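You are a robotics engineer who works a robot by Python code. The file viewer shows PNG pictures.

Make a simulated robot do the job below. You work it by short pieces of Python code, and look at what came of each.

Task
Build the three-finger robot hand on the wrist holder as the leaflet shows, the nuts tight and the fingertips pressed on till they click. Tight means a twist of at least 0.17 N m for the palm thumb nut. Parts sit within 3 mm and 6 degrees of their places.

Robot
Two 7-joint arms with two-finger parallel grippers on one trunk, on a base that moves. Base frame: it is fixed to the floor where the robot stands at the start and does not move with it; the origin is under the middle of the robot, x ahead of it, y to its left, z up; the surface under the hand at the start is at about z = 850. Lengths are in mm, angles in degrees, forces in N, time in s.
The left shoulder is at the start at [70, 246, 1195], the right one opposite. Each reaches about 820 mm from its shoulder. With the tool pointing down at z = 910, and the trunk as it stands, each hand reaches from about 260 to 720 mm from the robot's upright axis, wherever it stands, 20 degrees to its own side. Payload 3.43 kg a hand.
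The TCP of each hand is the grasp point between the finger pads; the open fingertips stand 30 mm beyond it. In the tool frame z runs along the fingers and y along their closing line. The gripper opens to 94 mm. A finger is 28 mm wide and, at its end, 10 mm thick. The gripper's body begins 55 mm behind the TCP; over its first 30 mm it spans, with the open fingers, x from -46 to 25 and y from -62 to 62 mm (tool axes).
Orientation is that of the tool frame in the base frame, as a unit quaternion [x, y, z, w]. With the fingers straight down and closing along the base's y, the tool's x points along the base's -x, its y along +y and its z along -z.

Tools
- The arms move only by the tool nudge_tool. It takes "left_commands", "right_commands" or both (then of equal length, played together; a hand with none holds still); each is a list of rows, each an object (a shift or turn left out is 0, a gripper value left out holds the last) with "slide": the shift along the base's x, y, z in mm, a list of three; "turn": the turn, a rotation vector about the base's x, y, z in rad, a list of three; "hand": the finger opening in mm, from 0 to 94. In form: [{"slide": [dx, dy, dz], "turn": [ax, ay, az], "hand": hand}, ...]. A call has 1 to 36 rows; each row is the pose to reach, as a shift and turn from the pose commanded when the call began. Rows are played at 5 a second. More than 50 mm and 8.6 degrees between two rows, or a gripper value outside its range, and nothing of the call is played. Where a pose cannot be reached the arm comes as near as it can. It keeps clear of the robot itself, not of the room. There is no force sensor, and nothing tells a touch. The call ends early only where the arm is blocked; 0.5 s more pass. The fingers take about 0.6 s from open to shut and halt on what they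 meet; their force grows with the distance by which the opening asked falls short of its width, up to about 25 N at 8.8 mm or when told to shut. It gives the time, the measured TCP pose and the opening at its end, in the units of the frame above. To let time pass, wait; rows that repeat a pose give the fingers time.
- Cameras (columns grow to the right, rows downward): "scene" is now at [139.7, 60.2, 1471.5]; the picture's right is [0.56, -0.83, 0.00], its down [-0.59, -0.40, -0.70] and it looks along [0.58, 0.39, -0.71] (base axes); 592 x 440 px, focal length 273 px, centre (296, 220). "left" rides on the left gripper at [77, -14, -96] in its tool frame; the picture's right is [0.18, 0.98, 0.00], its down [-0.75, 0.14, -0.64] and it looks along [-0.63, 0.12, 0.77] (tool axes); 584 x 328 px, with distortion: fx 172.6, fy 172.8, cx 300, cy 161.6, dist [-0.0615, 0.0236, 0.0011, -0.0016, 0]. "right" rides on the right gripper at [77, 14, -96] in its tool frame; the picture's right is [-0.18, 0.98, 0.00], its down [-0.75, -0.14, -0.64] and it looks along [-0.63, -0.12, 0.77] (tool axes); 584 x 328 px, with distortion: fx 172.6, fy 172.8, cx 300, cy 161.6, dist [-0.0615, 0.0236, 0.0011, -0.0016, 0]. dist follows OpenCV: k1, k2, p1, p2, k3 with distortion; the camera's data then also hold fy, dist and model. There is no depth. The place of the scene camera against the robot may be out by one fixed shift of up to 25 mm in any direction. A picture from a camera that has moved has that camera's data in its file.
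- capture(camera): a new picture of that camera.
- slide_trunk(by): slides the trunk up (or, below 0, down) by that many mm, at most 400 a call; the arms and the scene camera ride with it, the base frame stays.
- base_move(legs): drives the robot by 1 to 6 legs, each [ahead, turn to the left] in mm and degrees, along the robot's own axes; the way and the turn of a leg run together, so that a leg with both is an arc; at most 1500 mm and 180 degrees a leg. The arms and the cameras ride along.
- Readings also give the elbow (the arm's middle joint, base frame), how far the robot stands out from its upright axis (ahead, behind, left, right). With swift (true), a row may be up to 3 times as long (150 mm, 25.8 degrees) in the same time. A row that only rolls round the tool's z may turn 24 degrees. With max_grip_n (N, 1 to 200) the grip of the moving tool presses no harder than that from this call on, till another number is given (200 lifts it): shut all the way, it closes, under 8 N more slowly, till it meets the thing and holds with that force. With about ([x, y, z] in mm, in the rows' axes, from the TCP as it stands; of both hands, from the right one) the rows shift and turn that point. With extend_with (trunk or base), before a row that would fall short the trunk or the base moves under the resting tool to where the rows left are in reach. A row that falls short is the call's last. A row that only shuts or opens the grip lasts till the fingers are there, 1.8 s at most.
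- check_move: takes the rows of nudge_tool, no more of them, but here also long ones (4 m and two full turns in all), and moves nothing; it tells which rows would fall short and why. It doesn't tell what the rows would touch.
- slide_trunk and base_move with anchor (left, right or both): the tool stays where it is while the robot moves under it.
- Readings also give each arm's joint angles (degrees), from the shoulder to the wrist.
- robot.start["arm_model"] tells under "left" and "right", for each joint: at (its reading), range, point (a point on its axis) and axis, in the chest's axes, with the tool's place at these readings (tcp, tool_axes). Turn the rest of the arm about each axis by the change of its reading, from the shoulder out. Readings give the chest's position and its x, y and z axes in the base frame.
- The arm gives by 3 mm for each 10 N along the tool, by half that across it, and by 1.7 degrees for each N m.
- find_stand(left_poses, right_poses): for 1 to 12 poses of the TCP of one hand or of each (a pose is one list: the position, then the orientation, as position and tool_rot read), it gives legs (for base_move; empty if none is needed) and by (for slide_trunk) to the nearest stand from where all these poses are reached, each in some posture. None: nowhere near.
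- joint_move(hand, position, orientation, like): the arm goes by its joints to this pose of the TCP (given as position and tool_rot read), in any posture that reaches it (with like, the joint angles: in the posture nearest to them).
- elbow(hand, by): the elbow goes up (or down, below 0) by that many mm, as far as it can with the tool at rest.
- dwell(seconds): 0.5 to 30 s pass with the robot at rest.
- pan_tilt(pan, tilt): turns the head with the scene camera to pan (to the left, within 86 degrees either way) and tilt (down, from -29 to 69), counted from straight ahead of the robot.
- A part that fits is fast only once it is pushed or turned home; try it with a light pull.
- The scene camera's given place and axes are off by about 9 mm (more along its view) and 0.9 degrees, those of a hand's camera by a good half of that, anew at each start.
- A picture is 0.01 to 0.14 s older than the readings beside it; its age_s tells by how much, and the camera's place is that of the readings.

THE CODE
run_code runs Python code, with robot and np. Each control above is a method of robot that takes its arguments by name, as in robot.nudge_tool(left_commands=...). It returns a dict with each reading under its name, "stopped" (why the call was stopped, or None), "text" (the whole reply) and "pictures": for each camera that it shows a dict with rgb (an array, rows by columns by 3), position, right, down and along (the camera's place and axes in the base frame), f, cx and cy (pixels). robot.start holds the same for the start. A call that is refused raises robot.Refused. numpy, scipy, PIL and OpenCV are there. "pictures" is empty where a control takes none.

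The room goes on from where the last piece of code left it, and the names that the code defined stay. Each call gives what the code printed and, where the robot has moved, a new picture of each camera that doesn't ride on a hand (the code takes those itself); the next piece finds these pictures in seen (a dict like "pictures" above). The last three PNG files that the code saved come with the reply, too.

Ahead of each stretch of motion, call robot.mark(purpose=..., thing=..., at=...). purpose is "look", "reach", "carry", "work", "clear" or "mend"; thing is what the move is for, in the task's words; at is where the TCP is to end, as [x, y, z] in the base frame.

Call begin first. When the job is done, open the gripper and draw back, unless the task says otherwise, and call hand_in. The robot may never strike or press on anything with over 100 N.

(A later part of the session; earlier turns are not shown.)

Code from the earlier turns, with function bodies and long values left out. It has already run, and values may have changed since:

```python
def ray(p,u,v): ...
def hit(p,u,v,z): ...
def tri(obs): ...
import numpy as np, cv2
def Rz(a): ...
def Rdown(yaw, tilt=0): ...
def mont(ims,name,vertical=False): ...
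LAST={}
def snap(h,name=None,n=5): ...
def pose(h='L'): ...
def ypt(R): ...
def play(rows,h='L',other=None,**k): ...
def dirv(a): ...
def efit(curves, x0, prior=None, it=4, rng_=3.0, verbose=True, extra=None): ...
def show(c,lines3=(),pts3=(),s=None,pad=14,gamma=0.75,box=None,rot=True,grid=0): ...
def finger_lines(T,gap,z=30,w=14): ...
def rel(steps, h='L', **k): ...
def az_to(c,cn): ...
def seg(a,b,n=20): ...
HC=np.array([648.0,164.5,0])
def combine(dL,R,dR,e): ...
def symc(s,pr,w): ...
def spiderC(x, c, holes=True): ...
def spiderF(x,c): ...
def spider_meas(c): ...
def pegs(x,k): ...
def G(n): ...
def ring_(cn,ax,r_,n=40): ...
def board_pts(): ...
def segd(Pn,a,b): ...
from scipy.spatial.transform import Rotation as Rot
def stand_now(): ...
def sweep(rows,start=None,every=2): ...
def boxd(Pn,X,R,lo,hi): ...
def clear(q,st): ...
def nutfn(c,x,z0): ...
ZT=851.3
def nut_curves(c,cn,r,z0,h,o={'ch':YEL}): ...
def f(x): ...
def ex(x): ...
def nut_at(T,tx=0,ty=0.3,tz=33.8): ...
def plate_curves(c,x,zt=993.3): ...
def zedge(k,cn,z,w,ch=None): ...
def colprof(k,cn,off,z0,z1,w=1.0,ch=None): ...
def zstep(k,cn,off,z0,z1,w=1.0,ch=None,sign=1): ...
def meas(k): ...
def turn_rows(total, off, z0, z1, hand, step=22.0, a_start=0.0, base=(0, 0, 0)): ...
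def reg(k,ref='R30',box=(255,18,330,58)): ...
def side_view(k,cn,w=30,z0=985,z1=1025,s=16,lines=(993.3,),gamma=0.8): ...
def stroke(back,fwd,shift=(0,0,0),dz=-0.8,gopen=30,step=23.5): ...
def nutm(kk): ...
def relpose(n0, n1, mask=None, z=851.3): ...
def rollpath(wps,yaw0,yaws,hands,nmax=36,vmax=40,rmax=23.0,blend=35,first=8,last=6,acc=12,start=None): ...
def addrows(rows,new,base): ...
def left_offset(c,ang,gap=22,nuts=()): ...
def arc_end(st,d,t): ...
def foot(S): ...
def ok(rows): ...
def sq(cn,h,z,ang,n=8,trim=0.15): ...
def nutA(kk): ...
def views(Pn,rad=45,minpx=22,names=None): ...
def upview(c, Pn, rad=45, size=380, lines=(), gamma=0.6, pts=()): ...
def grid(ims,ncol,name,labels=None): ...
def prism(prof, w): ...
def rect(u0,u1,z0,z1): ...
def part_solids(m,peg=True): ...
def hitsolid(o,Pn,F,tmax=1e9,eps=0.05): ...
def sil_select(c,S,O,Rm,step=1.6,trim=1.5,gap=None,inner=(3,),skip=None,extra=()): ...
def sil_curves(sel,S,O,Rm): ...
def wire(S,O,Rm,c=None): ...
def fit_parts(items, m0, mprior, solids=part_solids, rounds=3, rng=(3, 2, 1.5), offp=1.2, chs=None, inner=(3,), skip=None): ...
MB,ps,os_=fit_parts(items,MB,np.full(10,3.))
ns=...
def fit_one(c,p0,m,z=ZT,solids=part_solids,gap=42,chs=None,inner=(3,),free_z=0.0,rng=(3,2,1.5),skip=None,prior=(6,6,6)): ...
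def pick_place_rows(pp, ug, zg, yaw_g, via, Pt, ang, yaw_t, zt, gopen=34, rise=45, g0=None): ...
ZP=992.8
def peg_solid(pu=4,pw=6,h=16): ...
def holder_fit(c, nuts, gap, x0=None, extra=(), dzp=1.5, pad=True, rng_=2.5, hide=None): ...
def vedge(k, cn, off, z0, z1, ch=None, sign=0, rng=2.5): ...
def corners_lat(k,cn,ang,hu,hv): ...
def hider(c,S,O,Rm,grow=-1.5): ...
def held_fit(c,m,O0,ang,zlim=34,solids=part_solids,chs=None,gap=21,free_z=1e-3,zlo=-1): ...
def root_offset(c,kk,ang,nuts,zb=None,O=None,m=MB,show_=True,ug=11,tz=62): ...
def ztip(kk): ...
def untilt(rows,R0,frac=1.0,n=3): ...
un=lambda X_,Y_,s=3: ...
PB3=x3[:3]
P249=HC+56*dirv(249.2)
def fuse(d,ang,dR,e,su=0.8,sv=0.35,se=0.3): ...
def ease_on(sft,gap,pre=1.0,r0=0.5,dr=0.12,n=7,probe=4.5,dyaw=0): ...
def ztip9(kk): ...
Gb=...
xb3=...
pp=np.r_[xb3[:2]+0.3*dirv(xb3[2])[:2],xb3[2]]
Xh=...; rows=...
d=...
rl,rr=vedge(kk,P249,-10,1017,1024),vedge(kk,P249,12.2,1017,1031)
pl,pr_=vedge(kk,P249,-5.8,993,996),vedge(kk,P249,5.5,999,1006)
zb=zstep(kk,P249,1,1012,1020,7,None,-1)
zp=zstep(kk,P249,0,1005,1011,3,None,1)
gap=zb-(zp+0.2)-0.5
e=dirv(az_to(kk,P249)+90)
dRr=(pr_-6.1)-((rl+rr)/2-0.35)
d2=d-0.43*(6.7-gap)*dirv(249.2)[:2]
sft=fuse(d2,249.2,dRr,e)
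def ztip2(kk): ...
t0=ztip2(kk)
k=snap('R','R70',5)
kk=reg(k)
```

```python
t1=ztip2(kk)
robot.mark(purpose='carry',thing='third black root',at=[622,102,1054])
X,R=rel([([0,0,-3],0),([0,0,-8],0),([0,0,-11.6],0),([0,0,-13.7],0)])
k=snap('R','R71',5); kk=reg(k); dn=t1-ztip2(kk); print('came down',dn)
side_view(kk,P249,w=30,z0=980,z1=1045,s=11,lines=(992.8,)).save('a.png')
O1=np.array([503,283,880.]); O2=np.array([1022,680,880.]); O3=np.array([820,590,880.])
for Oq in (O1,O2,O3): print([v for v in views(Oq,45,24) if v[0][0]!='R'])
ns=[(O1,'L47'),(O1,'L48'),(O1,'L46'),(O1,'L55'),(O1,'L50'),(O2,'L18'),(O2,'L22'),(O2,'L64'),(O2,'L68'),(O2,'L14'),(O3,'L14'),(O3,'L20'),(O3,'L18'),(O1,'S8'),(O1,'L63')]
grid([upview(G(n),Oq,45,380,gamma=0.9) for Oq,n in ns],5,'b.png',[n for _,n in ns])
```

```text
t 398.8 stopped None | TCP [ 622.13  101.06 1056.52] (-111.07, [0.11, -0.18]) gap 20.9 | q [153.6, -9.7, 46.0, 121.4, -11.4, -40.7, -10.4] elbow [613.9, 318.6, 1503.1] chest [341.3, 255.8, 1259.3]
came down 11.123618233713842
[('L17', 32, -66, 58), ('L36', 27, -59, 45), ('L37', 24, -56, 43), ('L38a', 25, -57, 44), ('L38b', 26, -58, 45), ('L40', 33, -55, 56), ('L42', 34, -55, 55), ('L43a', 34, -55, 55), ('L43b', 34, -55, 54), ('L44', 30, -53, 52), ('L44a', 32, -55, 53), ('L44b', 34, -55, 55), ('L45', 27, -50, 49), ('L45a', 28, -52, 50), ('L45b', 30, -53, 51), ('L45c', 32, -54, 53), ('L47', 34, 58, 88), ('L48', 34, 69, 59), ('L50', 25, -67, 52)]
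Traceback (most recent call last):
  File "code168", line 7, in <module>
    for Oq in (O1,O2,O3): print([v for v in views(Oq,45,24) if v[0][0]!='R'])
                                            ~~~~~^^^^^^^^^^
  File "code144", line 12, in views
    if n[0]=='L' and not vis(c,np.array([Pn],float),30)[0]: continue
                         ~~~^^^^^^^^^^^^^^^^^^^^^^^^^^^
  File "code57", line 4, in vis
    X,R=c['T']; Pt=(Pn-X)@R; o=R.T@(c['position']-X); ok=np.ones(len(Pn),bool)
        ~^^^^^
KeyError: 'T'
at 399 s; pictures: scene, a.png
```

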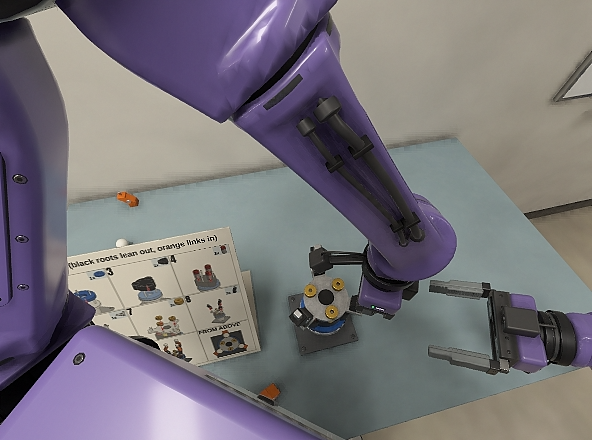

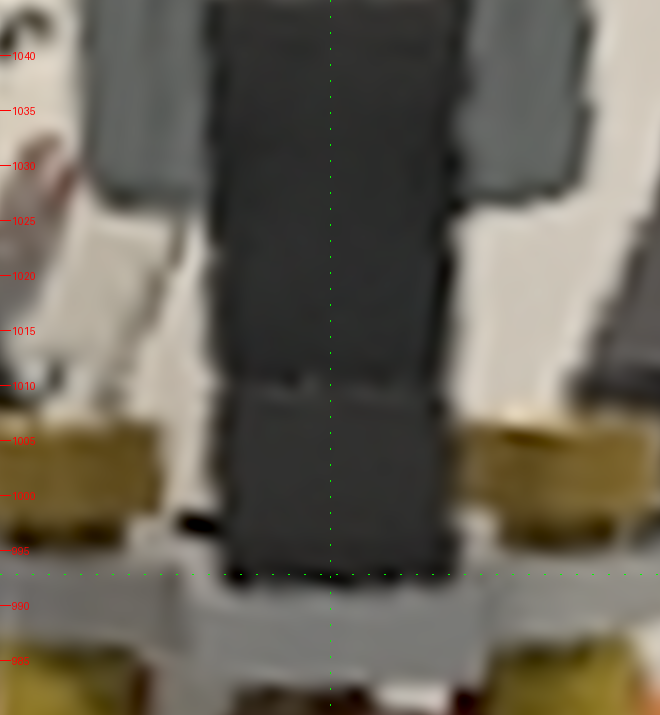

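```python
ns=[(O1,'L47'),(O1,'L48'),(O1,'L46'),(O1,'L42'),(O1,'L45'),(O2,'L18'),(O2,'L22'),(O2,'L64'),(O2,'L68'),(O2,'L14'),(O3,'L14'),(O3,'L20'),(O3,'L18'),(O1,'S8'),(O1,'L63')]
grid([upview(G(n),Oq,45,380,gamma=0.9) for Oq,n in ns],5,'b.png',[n for _,n in ns])
```

```text
at 399 s; pictures: b.png
```

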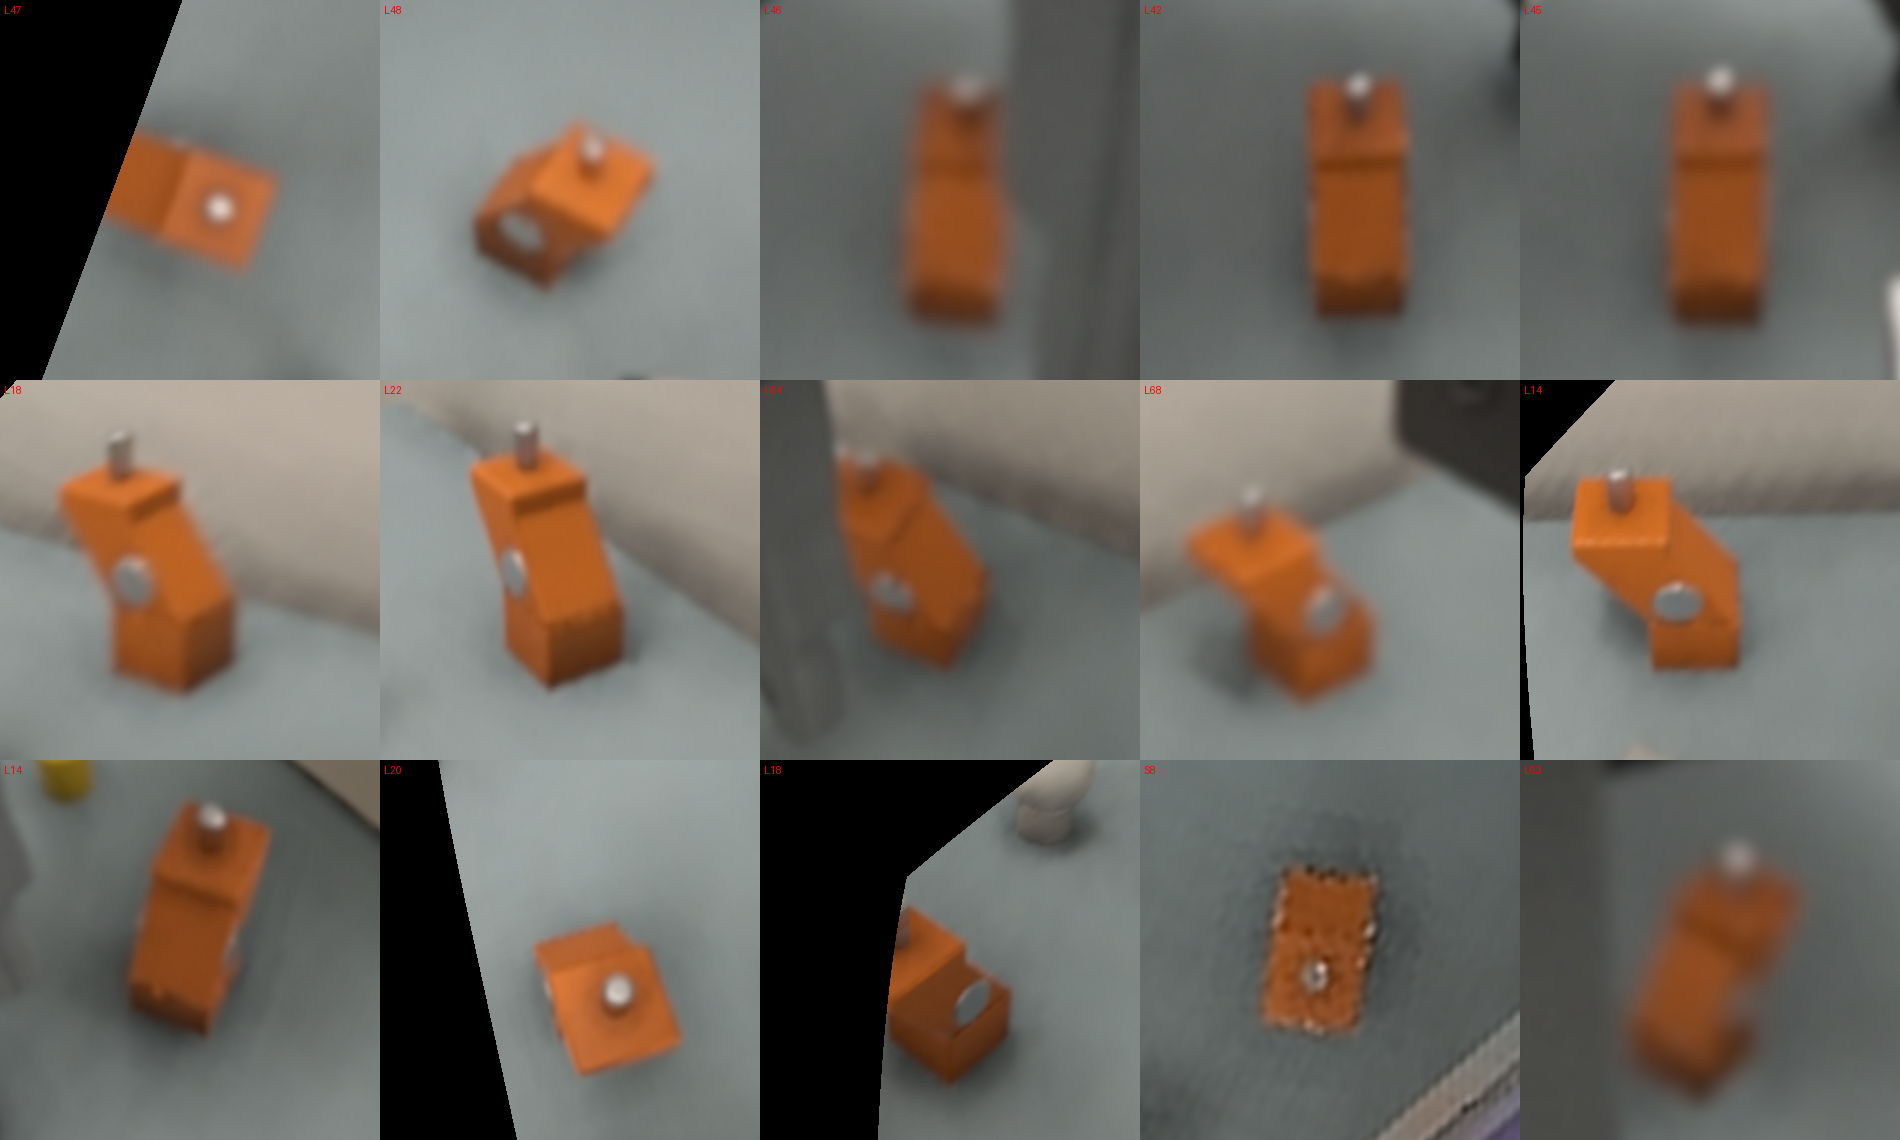

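```python
ORG=[1,0,-1]
def link_solids(m): return part_solids(np.r_[m[:6],2.5,2.5,m[4]+10,m[5]],peg=False)
pins=[]
for Oq,obs in ((O1,[('L47',220,208),('L48',212,148),('L42',219,85)]),(O2,[('L18',120,55),('L22',146,47),('L14',99,96)]),(O3,[('L14',212,57),('L20',238,230)])):
    Pn,res=tri([(G(n),*upview(G(n),Oq,45,380).back(a,b)) for n,a,b in obs]); pins.append(Pn); print(Pn.round(1),res)
items=[(np.r_[pins[0][:2]-17*dirv(126)[:2],126],['L47','L48','L42','L45','L40']),(np.r_[pins[1][:2]-17*dirv(97)[:2],97],['L18','L22','L68','L14']),(np.r_[pins[2][:2]-17*dirv(219)[:2],219],['L14','L20','L18'])]
ML,ps,os_=fit_parts(items,np.array([10.5,10.5,18,43,48,17.]),np.full(6,3.),solids=link_solids,chs=ORG,inner=()); print(ML.round(2),[p.round(1) for p in ps]); print(np.vstack(os_).round(1))
PO1,PO2,PO3=ps
for p,Pn in zip(ps,pins): print(((Pn[:2]-p[:2])@Rz(p[2])[:2,:2]).round(1),Pn[2]-ZT)
ims=[]
for p,o,(_,ns) in zip(ps,os_,items):
    for j,n in enumerate(ns): ims.append(upview(G(n),np.r_[p[:2]+8*dirv(p[2])[:2],882],42,400,gamma=0.9,lines=wire(link_solids(ML),np.r_[p[:2],ZT]+o[j],Rz(p[2]),G(n))))
grid(ims,4,'a.png')
```

```text
[501.8 291.6 909.7] [array([-1.8, -0.1]), array([ 0.1, -0.4]), array([ 1.7, -1.8])]
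[1019.1  699.5  909.7] [array([-0.7,  0.1]), array([0.5, 0.1]), array([ 0. , -0.5])]
[805.9 576.7 906.7] [array([0.3, 0.5]), array([-0. , -0.9])]
[10.58 10.62 17.92 39.65 44.9  16.11] [array([510.4, 278. , 127.7]), array([1024. ,  684.9,   97.5]), array([818.8, 585.6, 213.9])]
[[-0.3 -0.5  0.9]
 [-0.5 -2.  -2.4]
 [ 2.2  3.   0.3]
 [-1.2  0.4 -0.2]
 [ 0.5  0.   1.4]
 [ 0.5  3.2 -0.3]
 [-1.8  0.4  1. ]
 [ 0.4 -1.1 -0.1]
 [ 0.2 -0.8  1.1]
 [ 0.4  1.1  0.1]
 [-0.3 -0.4  2.1]
 [-0.2 -0.5  2.1]]
[16.  -1.5] 58.403317850985786
[15.1  2.9] 58.361746079753175
[15.7  0.2] 55.44582038803776
at 399 s; pictures: a.png
```

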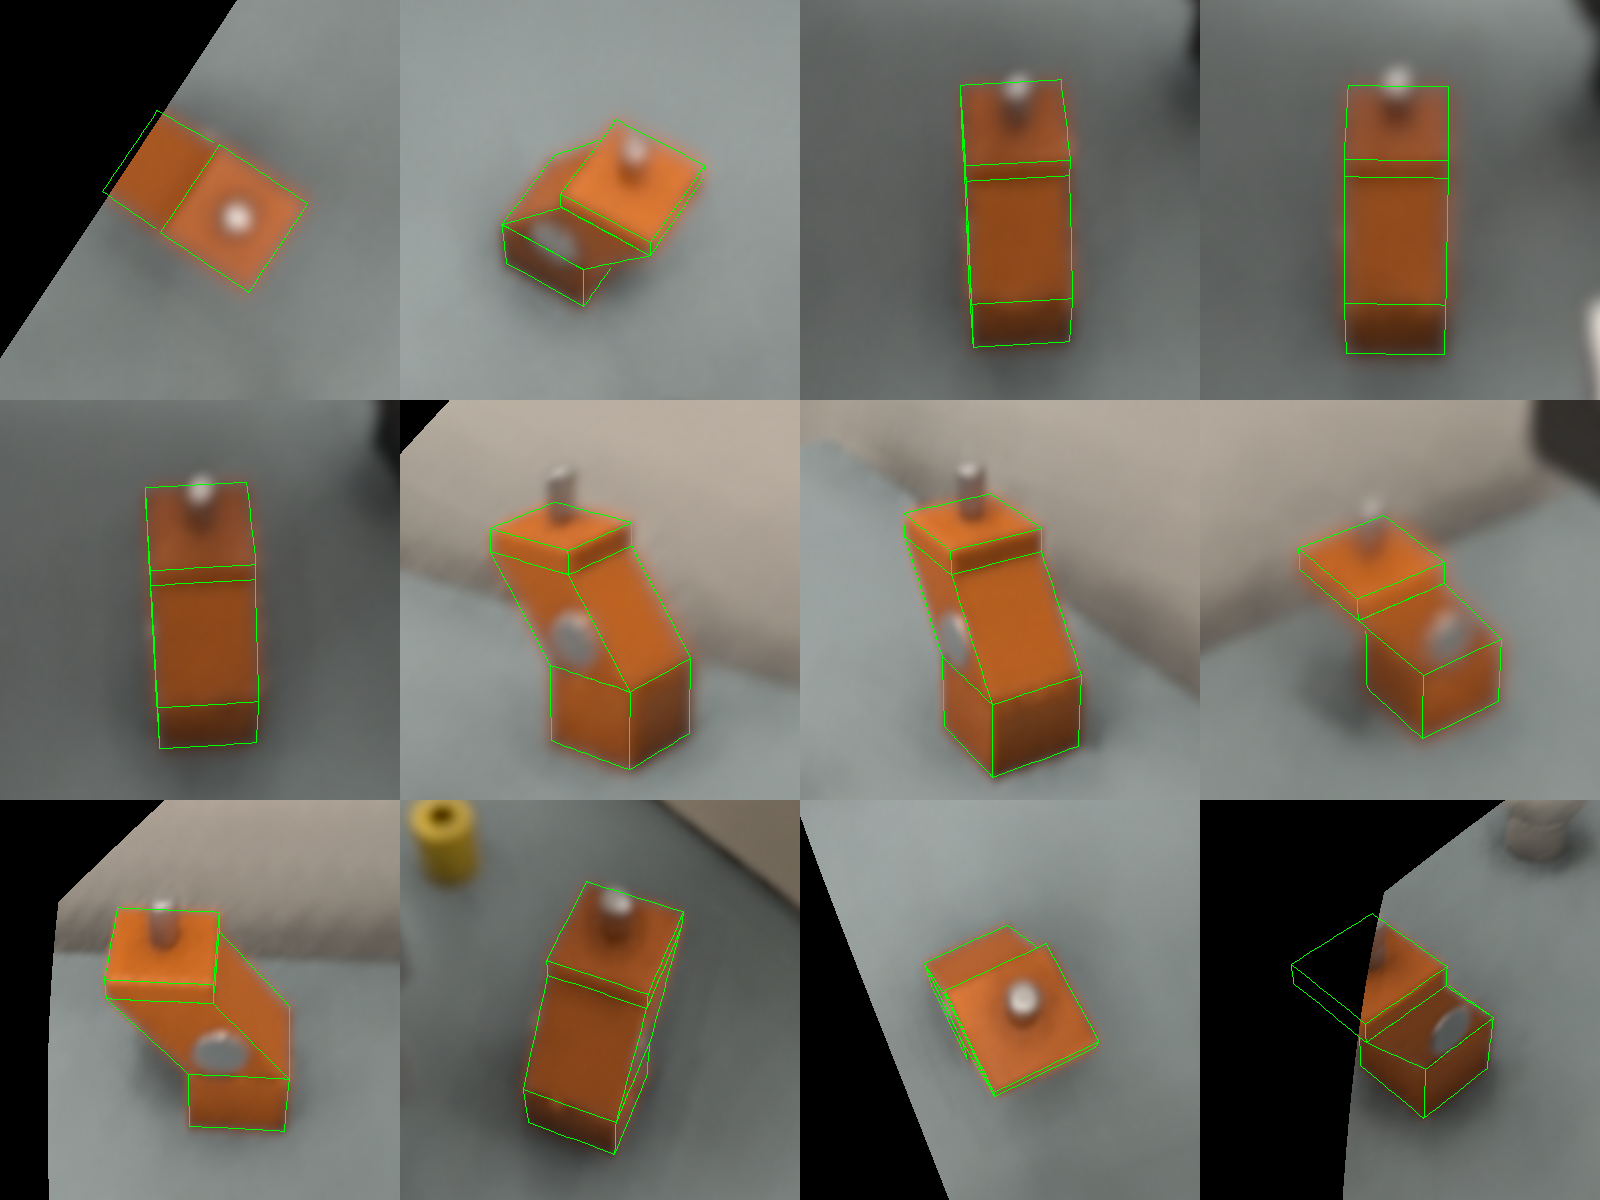

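```python
c=G('L68'); Xc,Rc=c['T']
def tool_hit(c,uv,axis,val):
    Xc,Rc=c['T']; o,d=ray(c,*uv); ot=Rc.T@(o-Xc); dt=Rc.T@d; return (ot+dt*(val-ot[axis])/dt[axis]).round(1)
for p in ((560,378),(1210,455)): print('rail low',tool_hit(c,un(*p),2,-55))
for p in ((500,262),(1298,328),(520,243),(1280,303)): print('rail top',tool_hit(c,un(*p),0,23))
for p in ((490,205),(1325,265),(380,0),(1533,0)): print('purple',tool_hit(c,un(*p),0,25))
for p in ((662,402),(1095,450)): print('carrier',tool_hit(c,un(*p),0,14))
# wall: table's back edge in pictures that also show the link
for n,j in (('L14',3),('L22',1),('L18',0),('L68',2),('L64',None)):
    cc=G(n); off=os_[1][j] if j is not None else np.zeros(3)
    f=lambda x:[(cc,seg(np.r_[PO2[:2]+off[:2]+(x[0]-x[1]*0.7)*dirv(9.2)[:2]-70*dirv(99.2)[:2],ZT+off[2]],np.r_[PO2[:2]+off[:2]+(x[0]+x[1]*0.7)*dirv(9.2)[:2]+70*dirv(99.2)[:2],ZT+off[2]],60),{'ch':[1,0,-1]})]
    try: print(n,efit(f,[45,0],prior=[10,1],rng_=4,verbose=False).round(1))
    except Exception as ex_: print(n,ex_)
s_=G('S9'); k9=G('R28'); XR,RR=k9['T']
def tbox(T,lo,hi):
    X_,R_=T; out=[]
    for ax in range(3):
        o1,o2=[i for i in range(3) if i!=ax]
        for a in (lo[o1],hi[o1]):
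            for b in (lo[o2],hi[o2]):
                p=np.zeros((2,3)); p[:,o1]=a; p[:,o2]=b; p[:,ax]=[lo[ax],hi[ax]]; out.append(seg(*(p@R_.T+X_),6))
    return out
k=G('R71'); T=pose()
mont([show(s_,tbox(k9['T'],(-46,-45,-105),(25,45,-55)),box=(420,260,592,400),s=5),upview(G('R29'),G('L29')['T'][0]+[0,0,110],150,700,gamma=0.9,lines=tbox(G('L29')['T'],(-46,-45,-105),(25,45,-55)))],'a.png')
```

```text
rail low [ 20.1  50.1 -55. ]
rail low [ 20.4 -48.9 -55. ]
rail top [ 23.   47.3 -75.7]
rail top [ 23.  -46.8 -76. ]
rail top [ 23.   42.8 -78.4]
rail top [ 23.  -43.5 -78.5]
purple [ 25.   42.6 -83.5]
purple [ 25.  -43.9 -83.3]
purple [  25.    43.2 -100. ]
purple [ 25.  -44.2 -99.8]
carrier [ 14.   37.2 -46.8]
carrier [ 14.  -36.5 -47.6]
L14 [44.8  1. ]
L22 [44.4  0.7]
L18 [44.5  1.3]
L68 [44.8 -0.3]
L64 [42.4  0.4]
at 399 s; pictures: a.png
```

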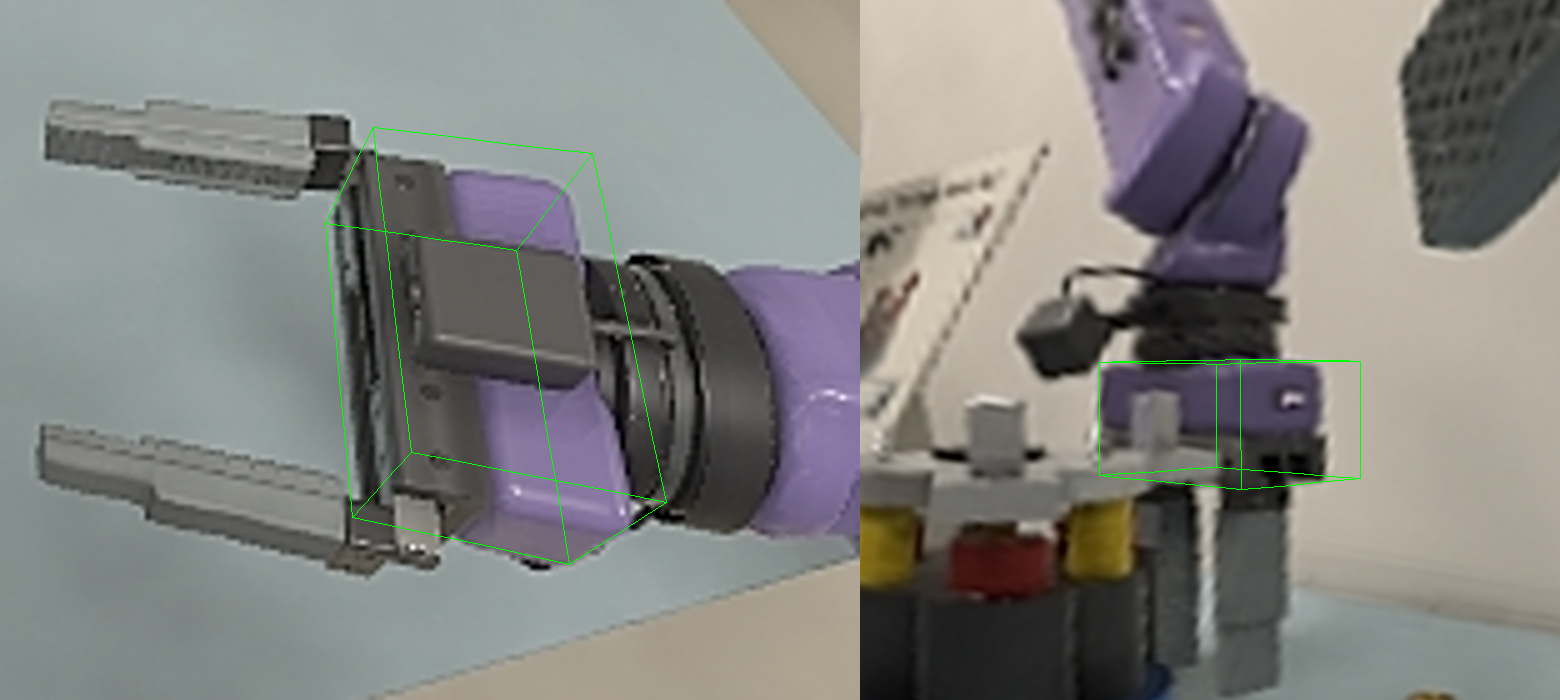

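```python
def Rof(yaw,tv): return Rot.from_rotvec(np.radians(tv)).as_matrix()@Rdown(yaw)
def gpath(wps,yaws,tilts,hands,start,vmax=40,rmax=8.2,blend=30,first=8,last=6,acc=12):
    # like rollpath, with a lean (rotation vector, deg, base axes) per waypoint; start=(X, yaw, lean) as commanded now
    Pw=np.array(wps,float); d=np.r_[0,np.cumsum(np.linalg.norm(np.diff(Pw,axis=0),axis=1))]
    D=np.c_[Pw,yaws,hands,np.array(tilts,float)]; s=np.arange(0,d[-1]+0.25,0.5); A=np.stack([np.interp(s,d,D[:,i]) for i in range(8)],1); A[-1]=D[-1]
    cs=np.vstack([np.zeros(8),np.cumsum(A,0)]); idx=np.arange(len(s)); w=np.minimum(np.minimum(idx,len(s)-1-idx)*0.5,blend).astype(int)
    A=(cs[idx+w+1]-cs[idx-w])/(2*w+1)[:,None]; dA=np.diff(A,axis=0)
    ds=np.linalg.norm(dA[:,:3],axis=1); L=np.r_[0,np.cumsum(ds)]
    v=np.minimum(vmax,np.minimum(np.sqrt(first**2+2*acc*L[1:]),np.sqrt(last**2+2*acc*(L[-1]-L[:-1]))))
    dt=np.maximum(ds/v,np.sqrt(dA[:,3]**2+(dA[:,5:]**2).sum(1))/rmax); T=np.r_[0,np.cumsum(dt)]; n=int(np.ceil(T[-1]))
    B=np.stack([np.interp(np.linspace(0,T[-1],n+1)[1:],T,A[:,i]) for i in range(8)],1); X0,y0,t0=start; R0=Rof(y0,t0); out=[]
    for b in B:
        v=Rot.from_matrix(Rof(b[3],b[5:])@R0.T).as_rotvec(); a=np.linalg.norm(v); t=np.array([0,0,np.radians(b[3]-y0)])
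        if a>1e-6: v=min([v/a*(a+2*np.pi*j) for j in (-2,-1,0,1)],key=lambda u:np.linalg.norm(u-t))
        out.append(dict(slide=(b[:3]-X0).round(2).tolist(),turn=v.round(6).tolist(),hand=round(float(b[4]),1)))
    return out
NW=dirv(9.2); WALL=PO2[:2]@NW[:2]+44.6
def wall_clear(rows,start):
    X0,y0,t0=start; R0=Rof(y0,t0); out=[]
    pts=np.array([[x_,y_,z_] for x_ in (-25,25) for y_ in (-50,50) for z_ in (-55,-78)]+[[-46,y_,-70] for y_ in (-45,45)]+[[77,-40,-96],[77,12,-96]],float)
    for w in rows:
        X=X0+w['slide']; R=Rot.from_rotvec(w.get('turn',[0,0,0])).as_matrix()@R0
        out.append(min(WALL-((pts@R.T+X)@NW).max(),WALL-(X+R@[0,0,-190])@NW-55))
    return np.round(out[-8:],1)
Z3=np.zeros(3); UL=12.
def link_grip(pp,lean,yaw):
    tv=-lean*dirv(pp[2]) if lean else Z3       # about the link's lean direction, top away from the wall
    R=Rof(yaw,tv); base=np.r_[pp[:2],ZT+10.5*np.sin(np.radians(lean))]
    return base+UL*dirv(pp[2])-61.3*R[:,2]-0.3*R[:,1],R,tv
X0,R0_=pose(); y0=ypt(R0_)[0]; yp=PO2[2]-180
Xg,Rg,tv=link_grip(PO2,7,yp); print(Xg,Rg[:,2])
Xv=Xg-24*Rg[:,2]
W_=[X0+[0,0,2.5],X0+[0,0,60],[885,232,1105],[950,450,1045],Xv-50*Rg[:,2]+[-8,-22,0],Xv-28*Rg[:,2],Xv]
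st0=(X0,y0,Z3)
rows=[dict(slide=[0,0,2.5],hand=34)]+gpath(W_,[y0,y0,y0+8,y0+18,yp,yp,yp],[Z3,Z3,Z3,tv*0.4,tv,tv,tv],[34,36,40,40,40,40,40],st0,blend=22)
print(len(rows)); sweep(rows,every=4); print(wall_clear(rows,st0),ok(rows))
```

```text
[1014.73634108  695.8028015   913.3861464 ] [ 0.12082056  0.01595394 -0.99254615]
26
0 [ 622.  101. 1059.] 34 [154. -10.  46. 121. -11. -42. -10.] 0.0 {'fore': 238, 'wrist': 215, 'body': 215, 'cam': 152, 'ez': 1503}
4 [ 675.  128. 1114.] 37 [158.   2.  42. 121.  -9. -53. -13.] 0.0 {'fore': 234, 'wrist': 198, 'body': 188, 'cam': 132, 'ez': 1520}
8 [ 813.  196. 1108.] 39 [152.  15.  24. 114. -16. -57. -26.] 0.0 {'fore': 190, 'wrist': 148, 'body': 102, 'cam': 103, 'ez': 1497}
12 [ 906.  302. 1086.] 40 [151.  27.  10. 108. -23. -58. -36.] 0.0 {'fore': 187, 'wrist': 151, 'body': 110, 'cam': 158, 'ez': 1472}
16 [ 948.  445. 1046.] 40 [155.  40.  -8. 106. -33. -53. -46.] 0.0 {'fore': 200, 'wrist': 183, 'body': 154, 'cam': 200, 'ez': 1445}
20 [ 980.  591. 1008.] 40 [159.  54. -23.  93. -37. -52. -58.] 0.0 {'fore': 193, 'wrist': 223, 'body': 207, 'cam': 239, 'ez': 1399}
24 [1010.  695.  949.] 40 [145.  70. -12.  70. -37. -55. -70.] 0.0 {'fore': 152, 'wrist': 258, 'body': 264, 'cam': 286, 'ez': 1319}
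25 [1012.  695.  937.] 40 [140.  70.  -9.  68. -36. -54. -71.] 0.0 {'fore': 147, 'wrist': 259, 'body': 269, 'cam': 290, 'ez': 1311}
[80.8 68.5 56.2 44.  31.8 18.2 12.7 11.3] True
at 399 s; pictures: scene
```

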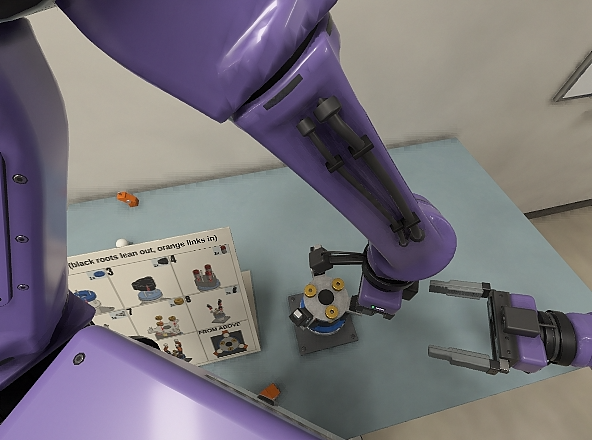

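```python
robot.mark(purpose='reach',thing='orange link',at=Xv.round(0).tolist())
X,R=play(rows); c=snap('L','L72',7); k=snap('R','R72',7)
x=fit_one(c,PO2,ML,solids=link_solids,chs=ORG,inner=(),gap=40,free_z=1.0); xo2=x
f=lambda y:[(c,seg(np.r_[x[:2]+y[0]*NW[:2]-10*dirv(99.2)[:2],ZT+x[3]],np.r_[x[:2]+y[0]*NW[:2]+90*dirv(99.2)[:2],ZT+x[3]],60),{'ch':[1,0,-1]})]
print('wall from link',efit(f,[44.6],prior=[10],rng_=4,verbose=False))
mont([upview(c,np.r_[x[:2]+10*dirv(x[2])[:2],880],55,700,gamma=0.8,lines=wire(link_solids(ML),np.r_[x[:2],ZT+x[3]],Rz(x[2]),c)+finger_lines(c['T'],40)),side_view(reg(k),HC,w=85,z0=975,z1=1090,s=6,lines=())],'a.png')
show(c,box=(0,0,584,328),s=2).save('b.png')
```

```text
t 404.5 stopped None | TCP [1009.89  697.9   931.47] (-82.27, [6.91, 0.7]) gap 39.2 | q [136.3, 69.8, -7.6, 66.7, -33.4, -52.7, -73.4] elbow [715.9, 649.3, 1310.8] chest [341.8, 255.1, 1260.0]
fit [1026.14  685.16   93.99    1.15] med|r| px 0.43 n 69
wall from link [40.19517646]
at 404 s; pictures: scene, a.png, b.png
```

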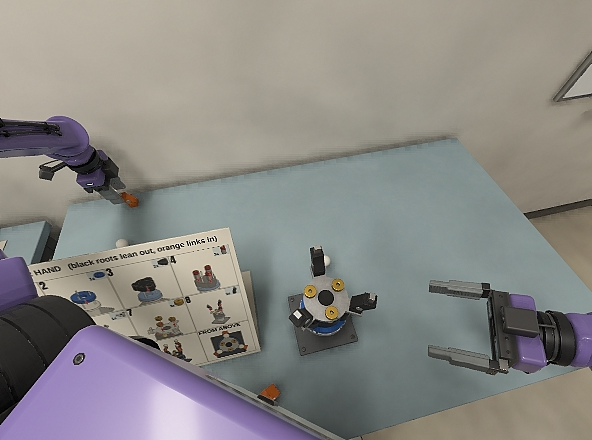

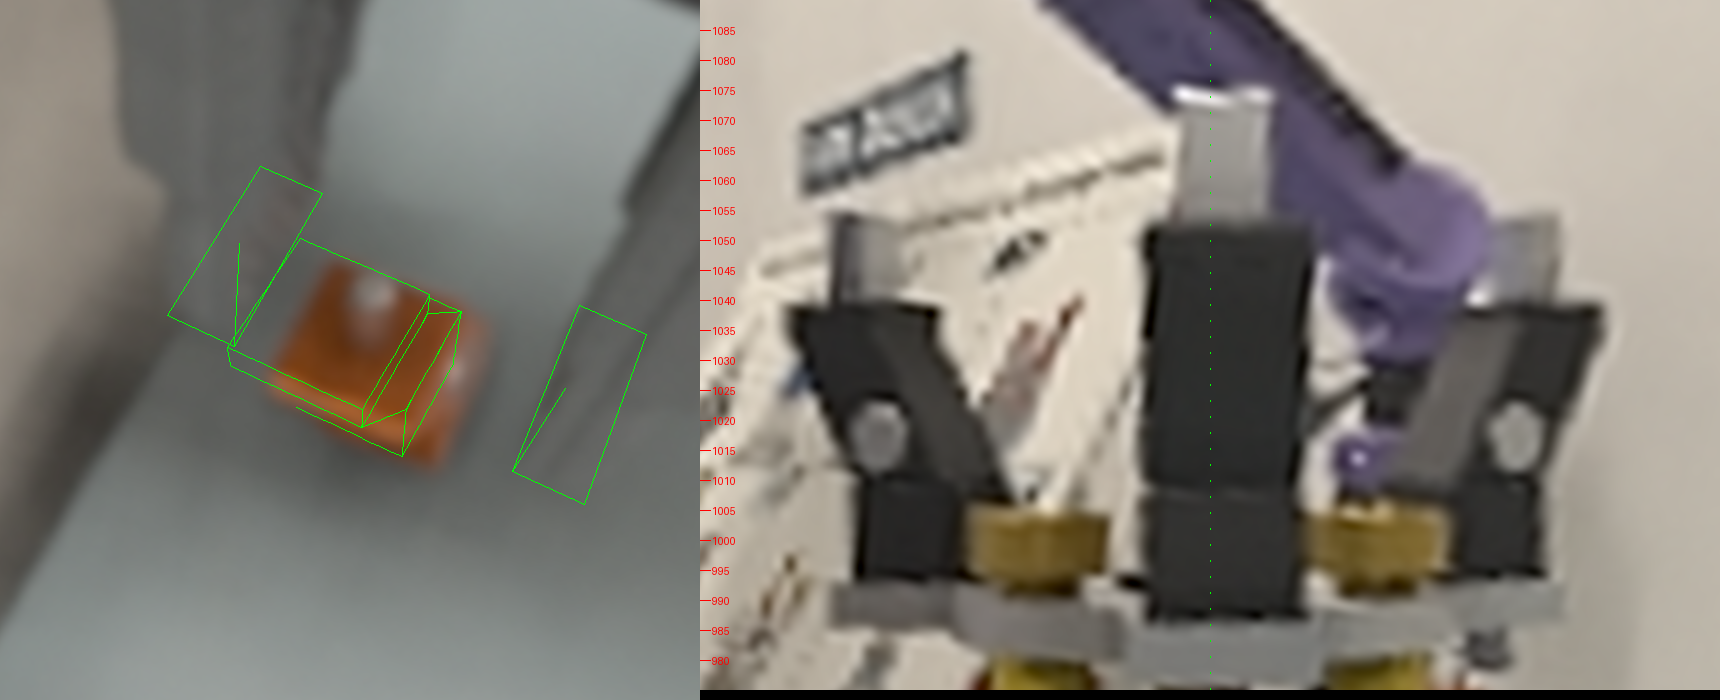

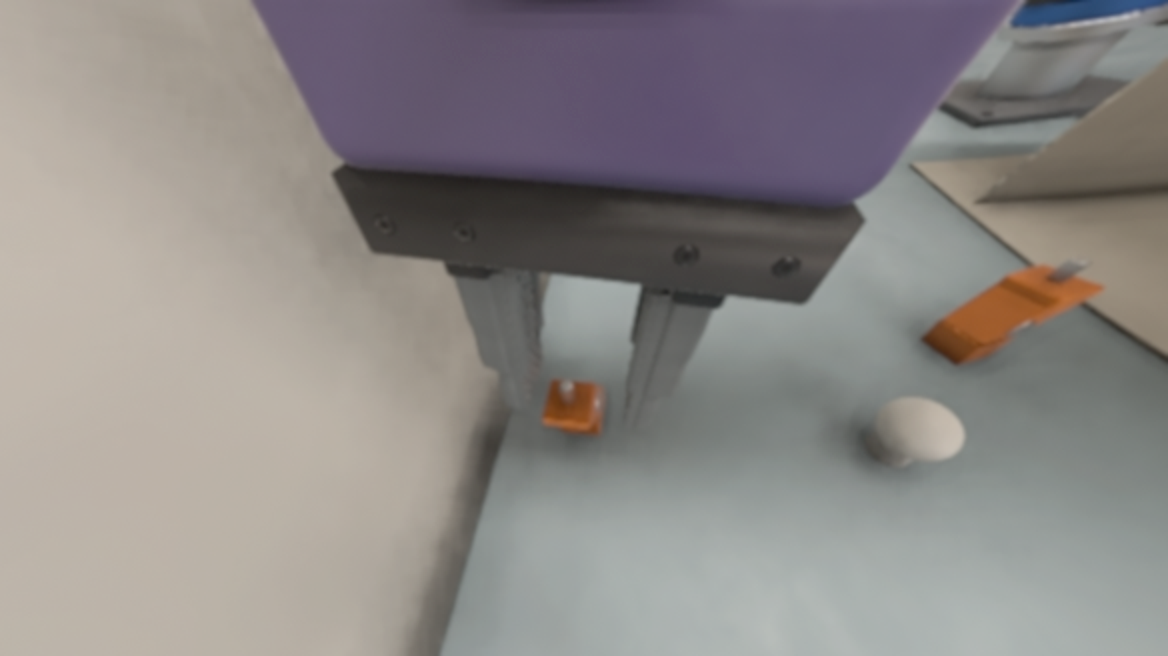

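```python
im=upview(c,np.r_[x[:2]+10*dirv(x[2])[:2],880],55,700); pt=hit(c,*im.back(372,290),ZT+56.5); print(pt)
x=fit_one(c,np.r_[pt[:2]-16*dirv(97.5)[:2],97.5],ML,solids=link_solids,chs=ORG,inner=(),gap=36,free_z=1.0); xo2=x
f=lambda y:[(c,seg(np.r_[x[:2]+y[0]*NW[:2]+25*dirv(99.2)[:2],ZT+x[3]],np.r_[x[:2]+y[0]*NW[:2]+110*dirv(99.2)[:2],ZT+x[3]],60),{'ch':[1,0,-1]})]
wd=efit(f,[45.5],prior=[10],rng_=4,verbose=True)
upview(c,np.r_[x[:2]+10*dirv(x[2])[:2],880],65,900,gamma=0.8,lines=wire(link_solids(ML),np.r_[x[:2],ZT+x[3]],Rz(x[2]),c)+finger_lines(c['T'],40)+[l for _,l,_ in f(wd)]).save('a.png')
print('TCP to wall',(x[:2]@NW[:2]+wd[0])-X@NW)
```

```text
[1019.15211783  699.76474341  907.8       ]
fit [1020.07  684.97   96.71    1.22] med|r| px 0.25 n 82
fit [46.22] med|r| px 0.19 n 42
TCP to wall 54.192599906899886
at 404 s; pictures: a.png
```

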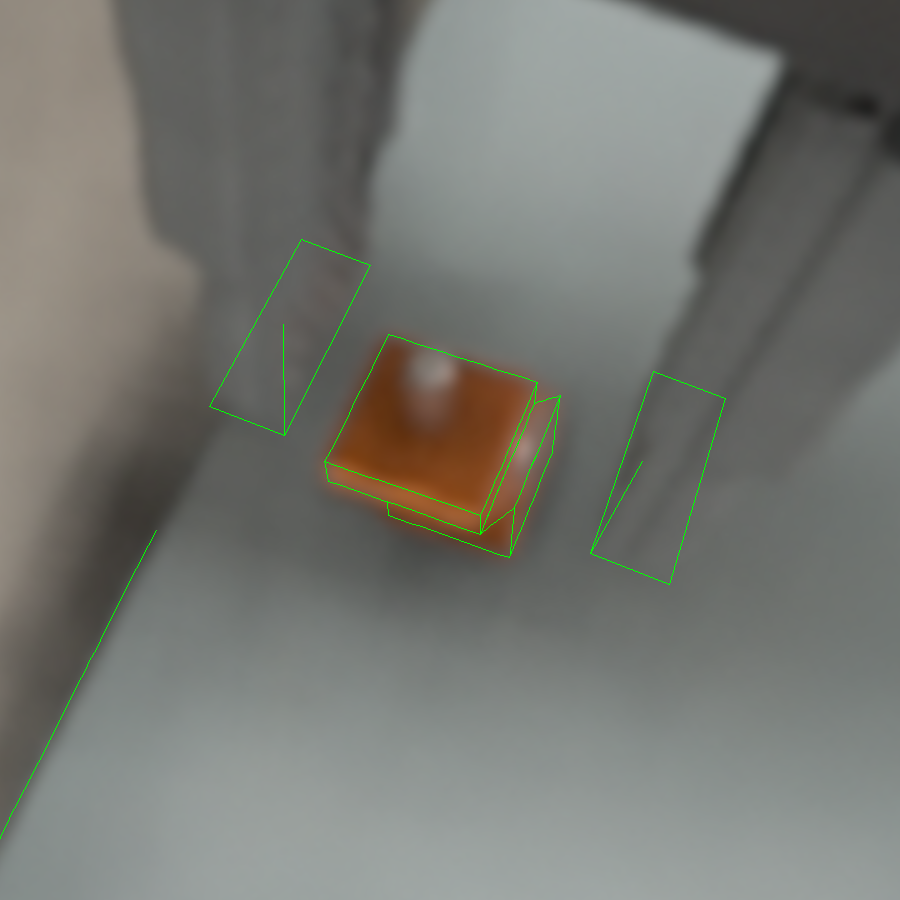

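```python
X0,R0_=pose(); y0=yp; st0=(X0,y0,tv); WALL=xo2[:2]@NW[:2]+45.5
yg=xo2[2]-180
Xg,Rg,tv2=link_grip(xo2[:3],7,yg); Xg[2]+=0.9
rows=gpath([X0,Xg-9*Rg[:,2],Xg],[y0,yg,yg],[tv,tv2,tv2],[39,38,37],st0,vmax=12,first=5,last=4,blend=4); print(wall_clear(rows,st0))
rows.append(dict(rows[-1],hand=0))
Q249=HC+72*dirv(249.2); Xh=np.r_[(Q249+UL*dirv(69.2)-0.3*Rdown(-110.8)[:,1])[:2],1128.8]
W_=[Xg,Xg-50*Rg[:,2],[955,480,1055],[885,235,1130],[760,108,1143],Xh+[0,0,14],Xh]
r2=gpath(W_,[yg,yg,yg-8,yg-18,-108,-110.8,-110.8],[tv2,tv2,tv2*0.3,Z3,Z3,Z3,Z3],[0]*7,st0,blend=26,last=5); print(wall_clear(r2[:4],st0))
rows+=r2; print(len(rows)); sweep(rows,every=4)
if ok(rows):
    robot.mark(purpose='carry',thing='orange link',at=Xh.round(0).tolist())
    X,R=play(rows); c=snap('L','L73',7); k=snap('R','R73',7); kk=reg(k); print(kk['sh'])
    O=X+R@[-UL,0.3,61.3]
    mont([upview(c,np.r_[Q249[:2]+8*dirv(69.2)[:2],1055],50,800,gamma=0.7,lines=wire(link_solids(ML),O,Rz(69.2),c)+wire(part_solids(MB),np.r_[P249[:2],ZP],Rz(249.2),c)),side_view(kk,Q249,w=30,z0=1030,z1=1110,s=10,lines=(1060.8,))],'a.png')
    upview(c,np.r_[Q249[:2]+8*dirv(69.2)[:2],1055],50,800,gamma=0.7).save('b.png')
```

```text
[9.8 8.8]
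[10.4 13.5 23.3 35.5]
28
0 [1010.  696.  923.] 38 [134.  70.  -6.  67. -34. -51. -74.] 0.0 {'fore': 144, 'wrist': 258, 'body': 273, 'cam': 294, 'ez': 1306}
4 [1006.  695.  952.] 0 [146.  67. -16.  71. -33. -53. -73.] 0.0 {'fore': 159, 'wrist': 255, 'body': 259, 'cam': 282, 'ez': 1330}
8 [ 975.  567. 1018.] 0 [157.  49. -22.  95. -31. -51. -60.] 0.0 {'fore': 202, 'wrist': 219, 'body': 200, 'cam': 235, 'ez': 1416}
12 [ 940.  427. 1071.] 0 [157.  34.  -9. 107. -24. -55. -48.] 0.0 {'fore': 210, 'wrist': 184, 'body': 145, 'cam': 195, 'ez': 1466}
16 [ 899.  284. 1115.] 0 [154.  21.   9. 107. -14. -60. -38.] 0.0 {'fore': 207, 'wrist': 166, 'body': 117, 'cam': 162, 'ez': 1491}
20 [ 814.  163. 1137.] 0 [154.   8.  25. 108.  -5. -62. -28.] 0.0 {'fore': 232, 'wrist': 190, 'body': 145, 'cam': 139, 'ez': 1507}
24 [ 681.  108. 1143.] 0 [161.  -1.  41. 116.   1. -58. -18.] 0.0 {'fore': 266, 'wrist': 228, 'body': 213, 'cam': 162, 'ez': 1526}
27 [ 626.  109. 1129.] 0 [164.  -4.  47. 121.   2. -53. -15.] 0.0 {'fore': 271, 'wrist': 236, 'body': 226, 'cam': 173, 'ez': 1531}
t 411.3 stopped None | TCP [ 630.38  105.24 1130.75] (-110.81, [-0.07, -0.1]) gap 21.8 | q [156.6, 3.2, 51.2, 121.0, -11.4, -57.6, -2.6] elbow [630.2, 380.2, 1520.8] chest [342.0, 255.5, 1258.4]
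[-1.89375848  0.65935976]
at 411 s; pictures: scene, a.png, b.png
```

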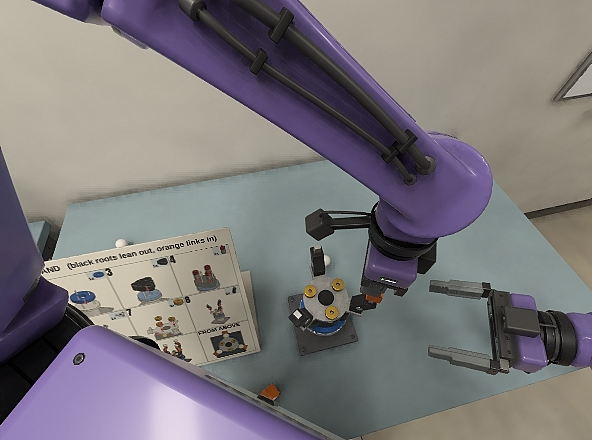

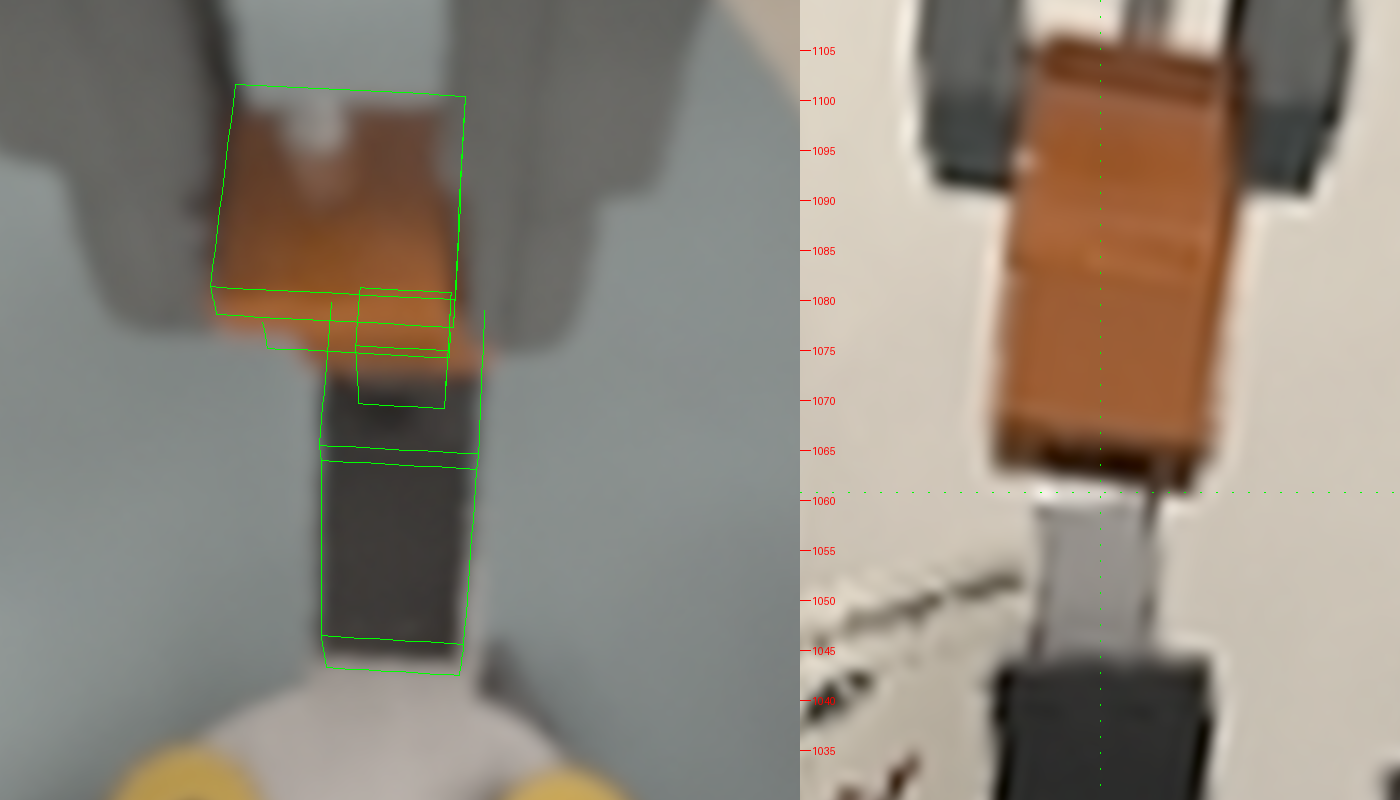

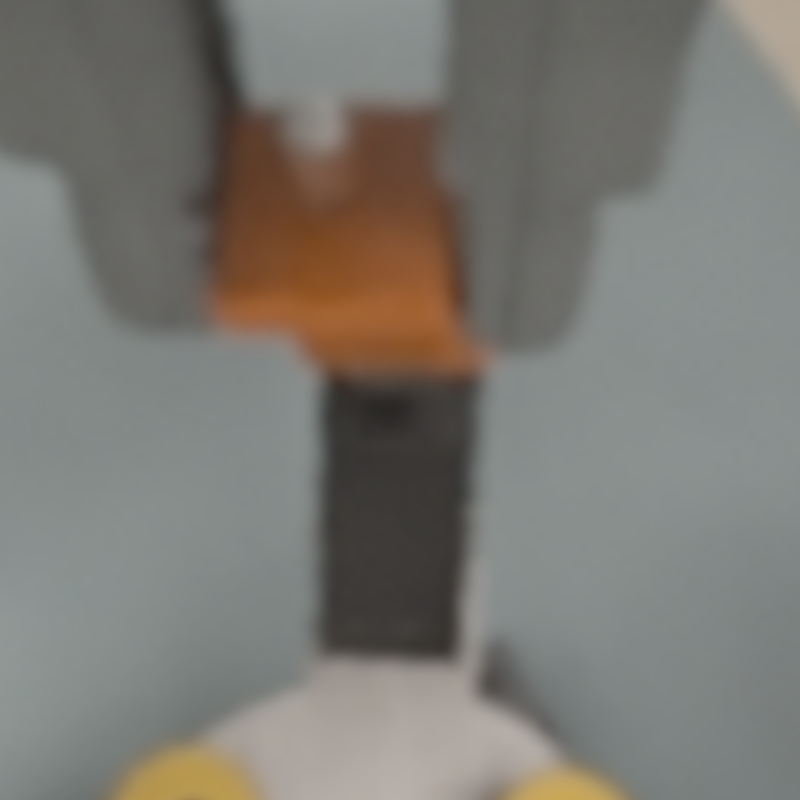

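```python
def RV(v): return Rot.from_rotvec(np.radians(v)).as_matrix()
def pair_fit(c,k,ang,Oh,lean_h,Sh,chh,St,Ot,lean_t,gap=21,rv0=(0,0,0),inner_t=(3,),cht=None,prior_h=(4,4,3,6,6,6),skip_t=None,rng=(3,2,1.5),k0=(0,0,0),st=(0.3,1,1,0.7)):
    # held part (solids Sh) and standing part (St) in the left (c) and right (k) pictures; the right camera may be off sideways, in height and in roll
    k=dict(k); k['T']=c['T']; az=az_to(k,Ot); e=dirv(az+90); fw=-dirv(az); X,R=c['T']
    def poses(x): return (Oh+x[0:3],RV(x[3:6])@Rz(lean_h)),(Ot+x[6:9],RV(x[9:12])@Rz(lean_t))
    def kw(x,Pn): return (Pn-Oh)@RV(fw*x[14]).T+Oh+x[12]*e+[0,0,x[13]]
    x=np.zeros(15); x[3:6]=rv0; x[12:15]=k0
    for r_ in rng:
        (O1_,R1_),(O2_,R2_)=poses(x); sels=[]
        for cam in (c,k):
            h1=hider(cam,Sh,O1_,R1_); h2=hider(cam,St,O2_,R2_)
            sels.append((sil_select(cam,Sh,O1_,R1_,gap=gap-1,inner=(),skip=lambda Pn,Pw:h2(Pw)),sil_select(cam,St,O2_,R2_,gap=gap-1,inner=inner_t,skip=lambda Pn,Pw:h1(Pw)|(skip_t(cam is k,Pn) if skip_t else False))))
        def cur(x):
            (O1_,R1_),(O2_,R2_)=poses(x); out=[]
            for cam,(s1,s2) in zip((c,k),sels):
                tf=(lambda Pn:kw(x,Pn)) if cam is k else (lambda Pn:Pn)
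                out+=[(cam,tf(l),{'ch':chh} if chh is not None else {}) for l in sil_curves(s1,Sh,O1_,R1_)]+[(cam,tf(l),{'ch':cht} if cht is not None else {}) for l in sil_curves(s2,St,O2_,R2_)]
            return out
        ex=lambda x:np.r_[x[0:3]/np.array(prior_h[:3]),x[3:6]/np.array(prior_h[3:]),x[6:9]/[3,3,1.5],x[9:12]/[st[1],st[2],st[3]],x[12:15]/[3,3,0.5]]
        x=efit(cur,x,prior=np.full(15,50.),rng_=r_,it=2,verbose=False,extra=ex)
    (O1_,R1_),(O2_,R2_)=poses(x); C=cur(x)
    return x,(O1_,R1_),(O2_,R2_),[l for cam,l,_ in C if cam is c],[l for cam,l,_ in C if cam is not c],k
def link_report(n,ang,sgn,rv0=(0,0,0),tz=61.3,**kw):
    c=G('L'+n); k=G('R'+n); X,R=c['T']; Oh=X+R@[sgn*UL,0.3,tz]; lean=ypt(R)[0]+(180 if sgn<0 else 0); Pt=HC+56*dirv(ang)
    skip_t=lambda right,Pn:(Pn[:,2]<15) if right else np.zeros(len(Pn),bool)
    x,(O1_,R1_),(O2_,R2_),lL,lR,kq=pair_fit(c,k,ang,Oh,lean,link_solids(ML),ORG,part_solids(MB),np.r_[Pt[:2],ZP],ang,rv0=rv0,skip_t=skip_t,**kw)
    top=O2_+R2_@[16,0,68.5]; d=top-O1_; u,v=dirv(ang),dirv(ang+90)
    rv=Rot.from_matrix(R2_@Rz(180)@R1_.T).as_rotvec(degrees=True)
    print('x',x.round(1)); print('shift',d.round(2),'u %.2f v %.2f'%(d@u,d@v),'| turn needed: about u %.2f, v %.2f, z %.2f'%(rv@u,rv@v,rv[2]),'| link in tool',((O1_-X)@R).round(1))
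    mont([upview(c,top+[0,0,-5]-8*u,50,800,gamma=0.7,lines=lL),upview(kq,top+[0,0,-3],55,800,gamma=0.7,lines=lR)],'a.png')
    return d,rv,O1_,R1_,top
d,rv,O1_,R1_,top=link_report('73',249.2,-1,rv0=-5*dirv(249.2),tz=63.5)
```

```text
x [-0.1 -0.1 -2.8  5.5  9.2 -1.3  0.8 -1.7  1.5  1.8 -2.5  1.7 -0.8  1.6
  1.6]
shift [-5.42 -0.49 -2.49] u 2.38 v -4.89 | turn needed: about u 12.27, v 0.76, z 2.73 | link in tool [-12.1   0.2  66.3]
at 411 s; pictures: a.png
```

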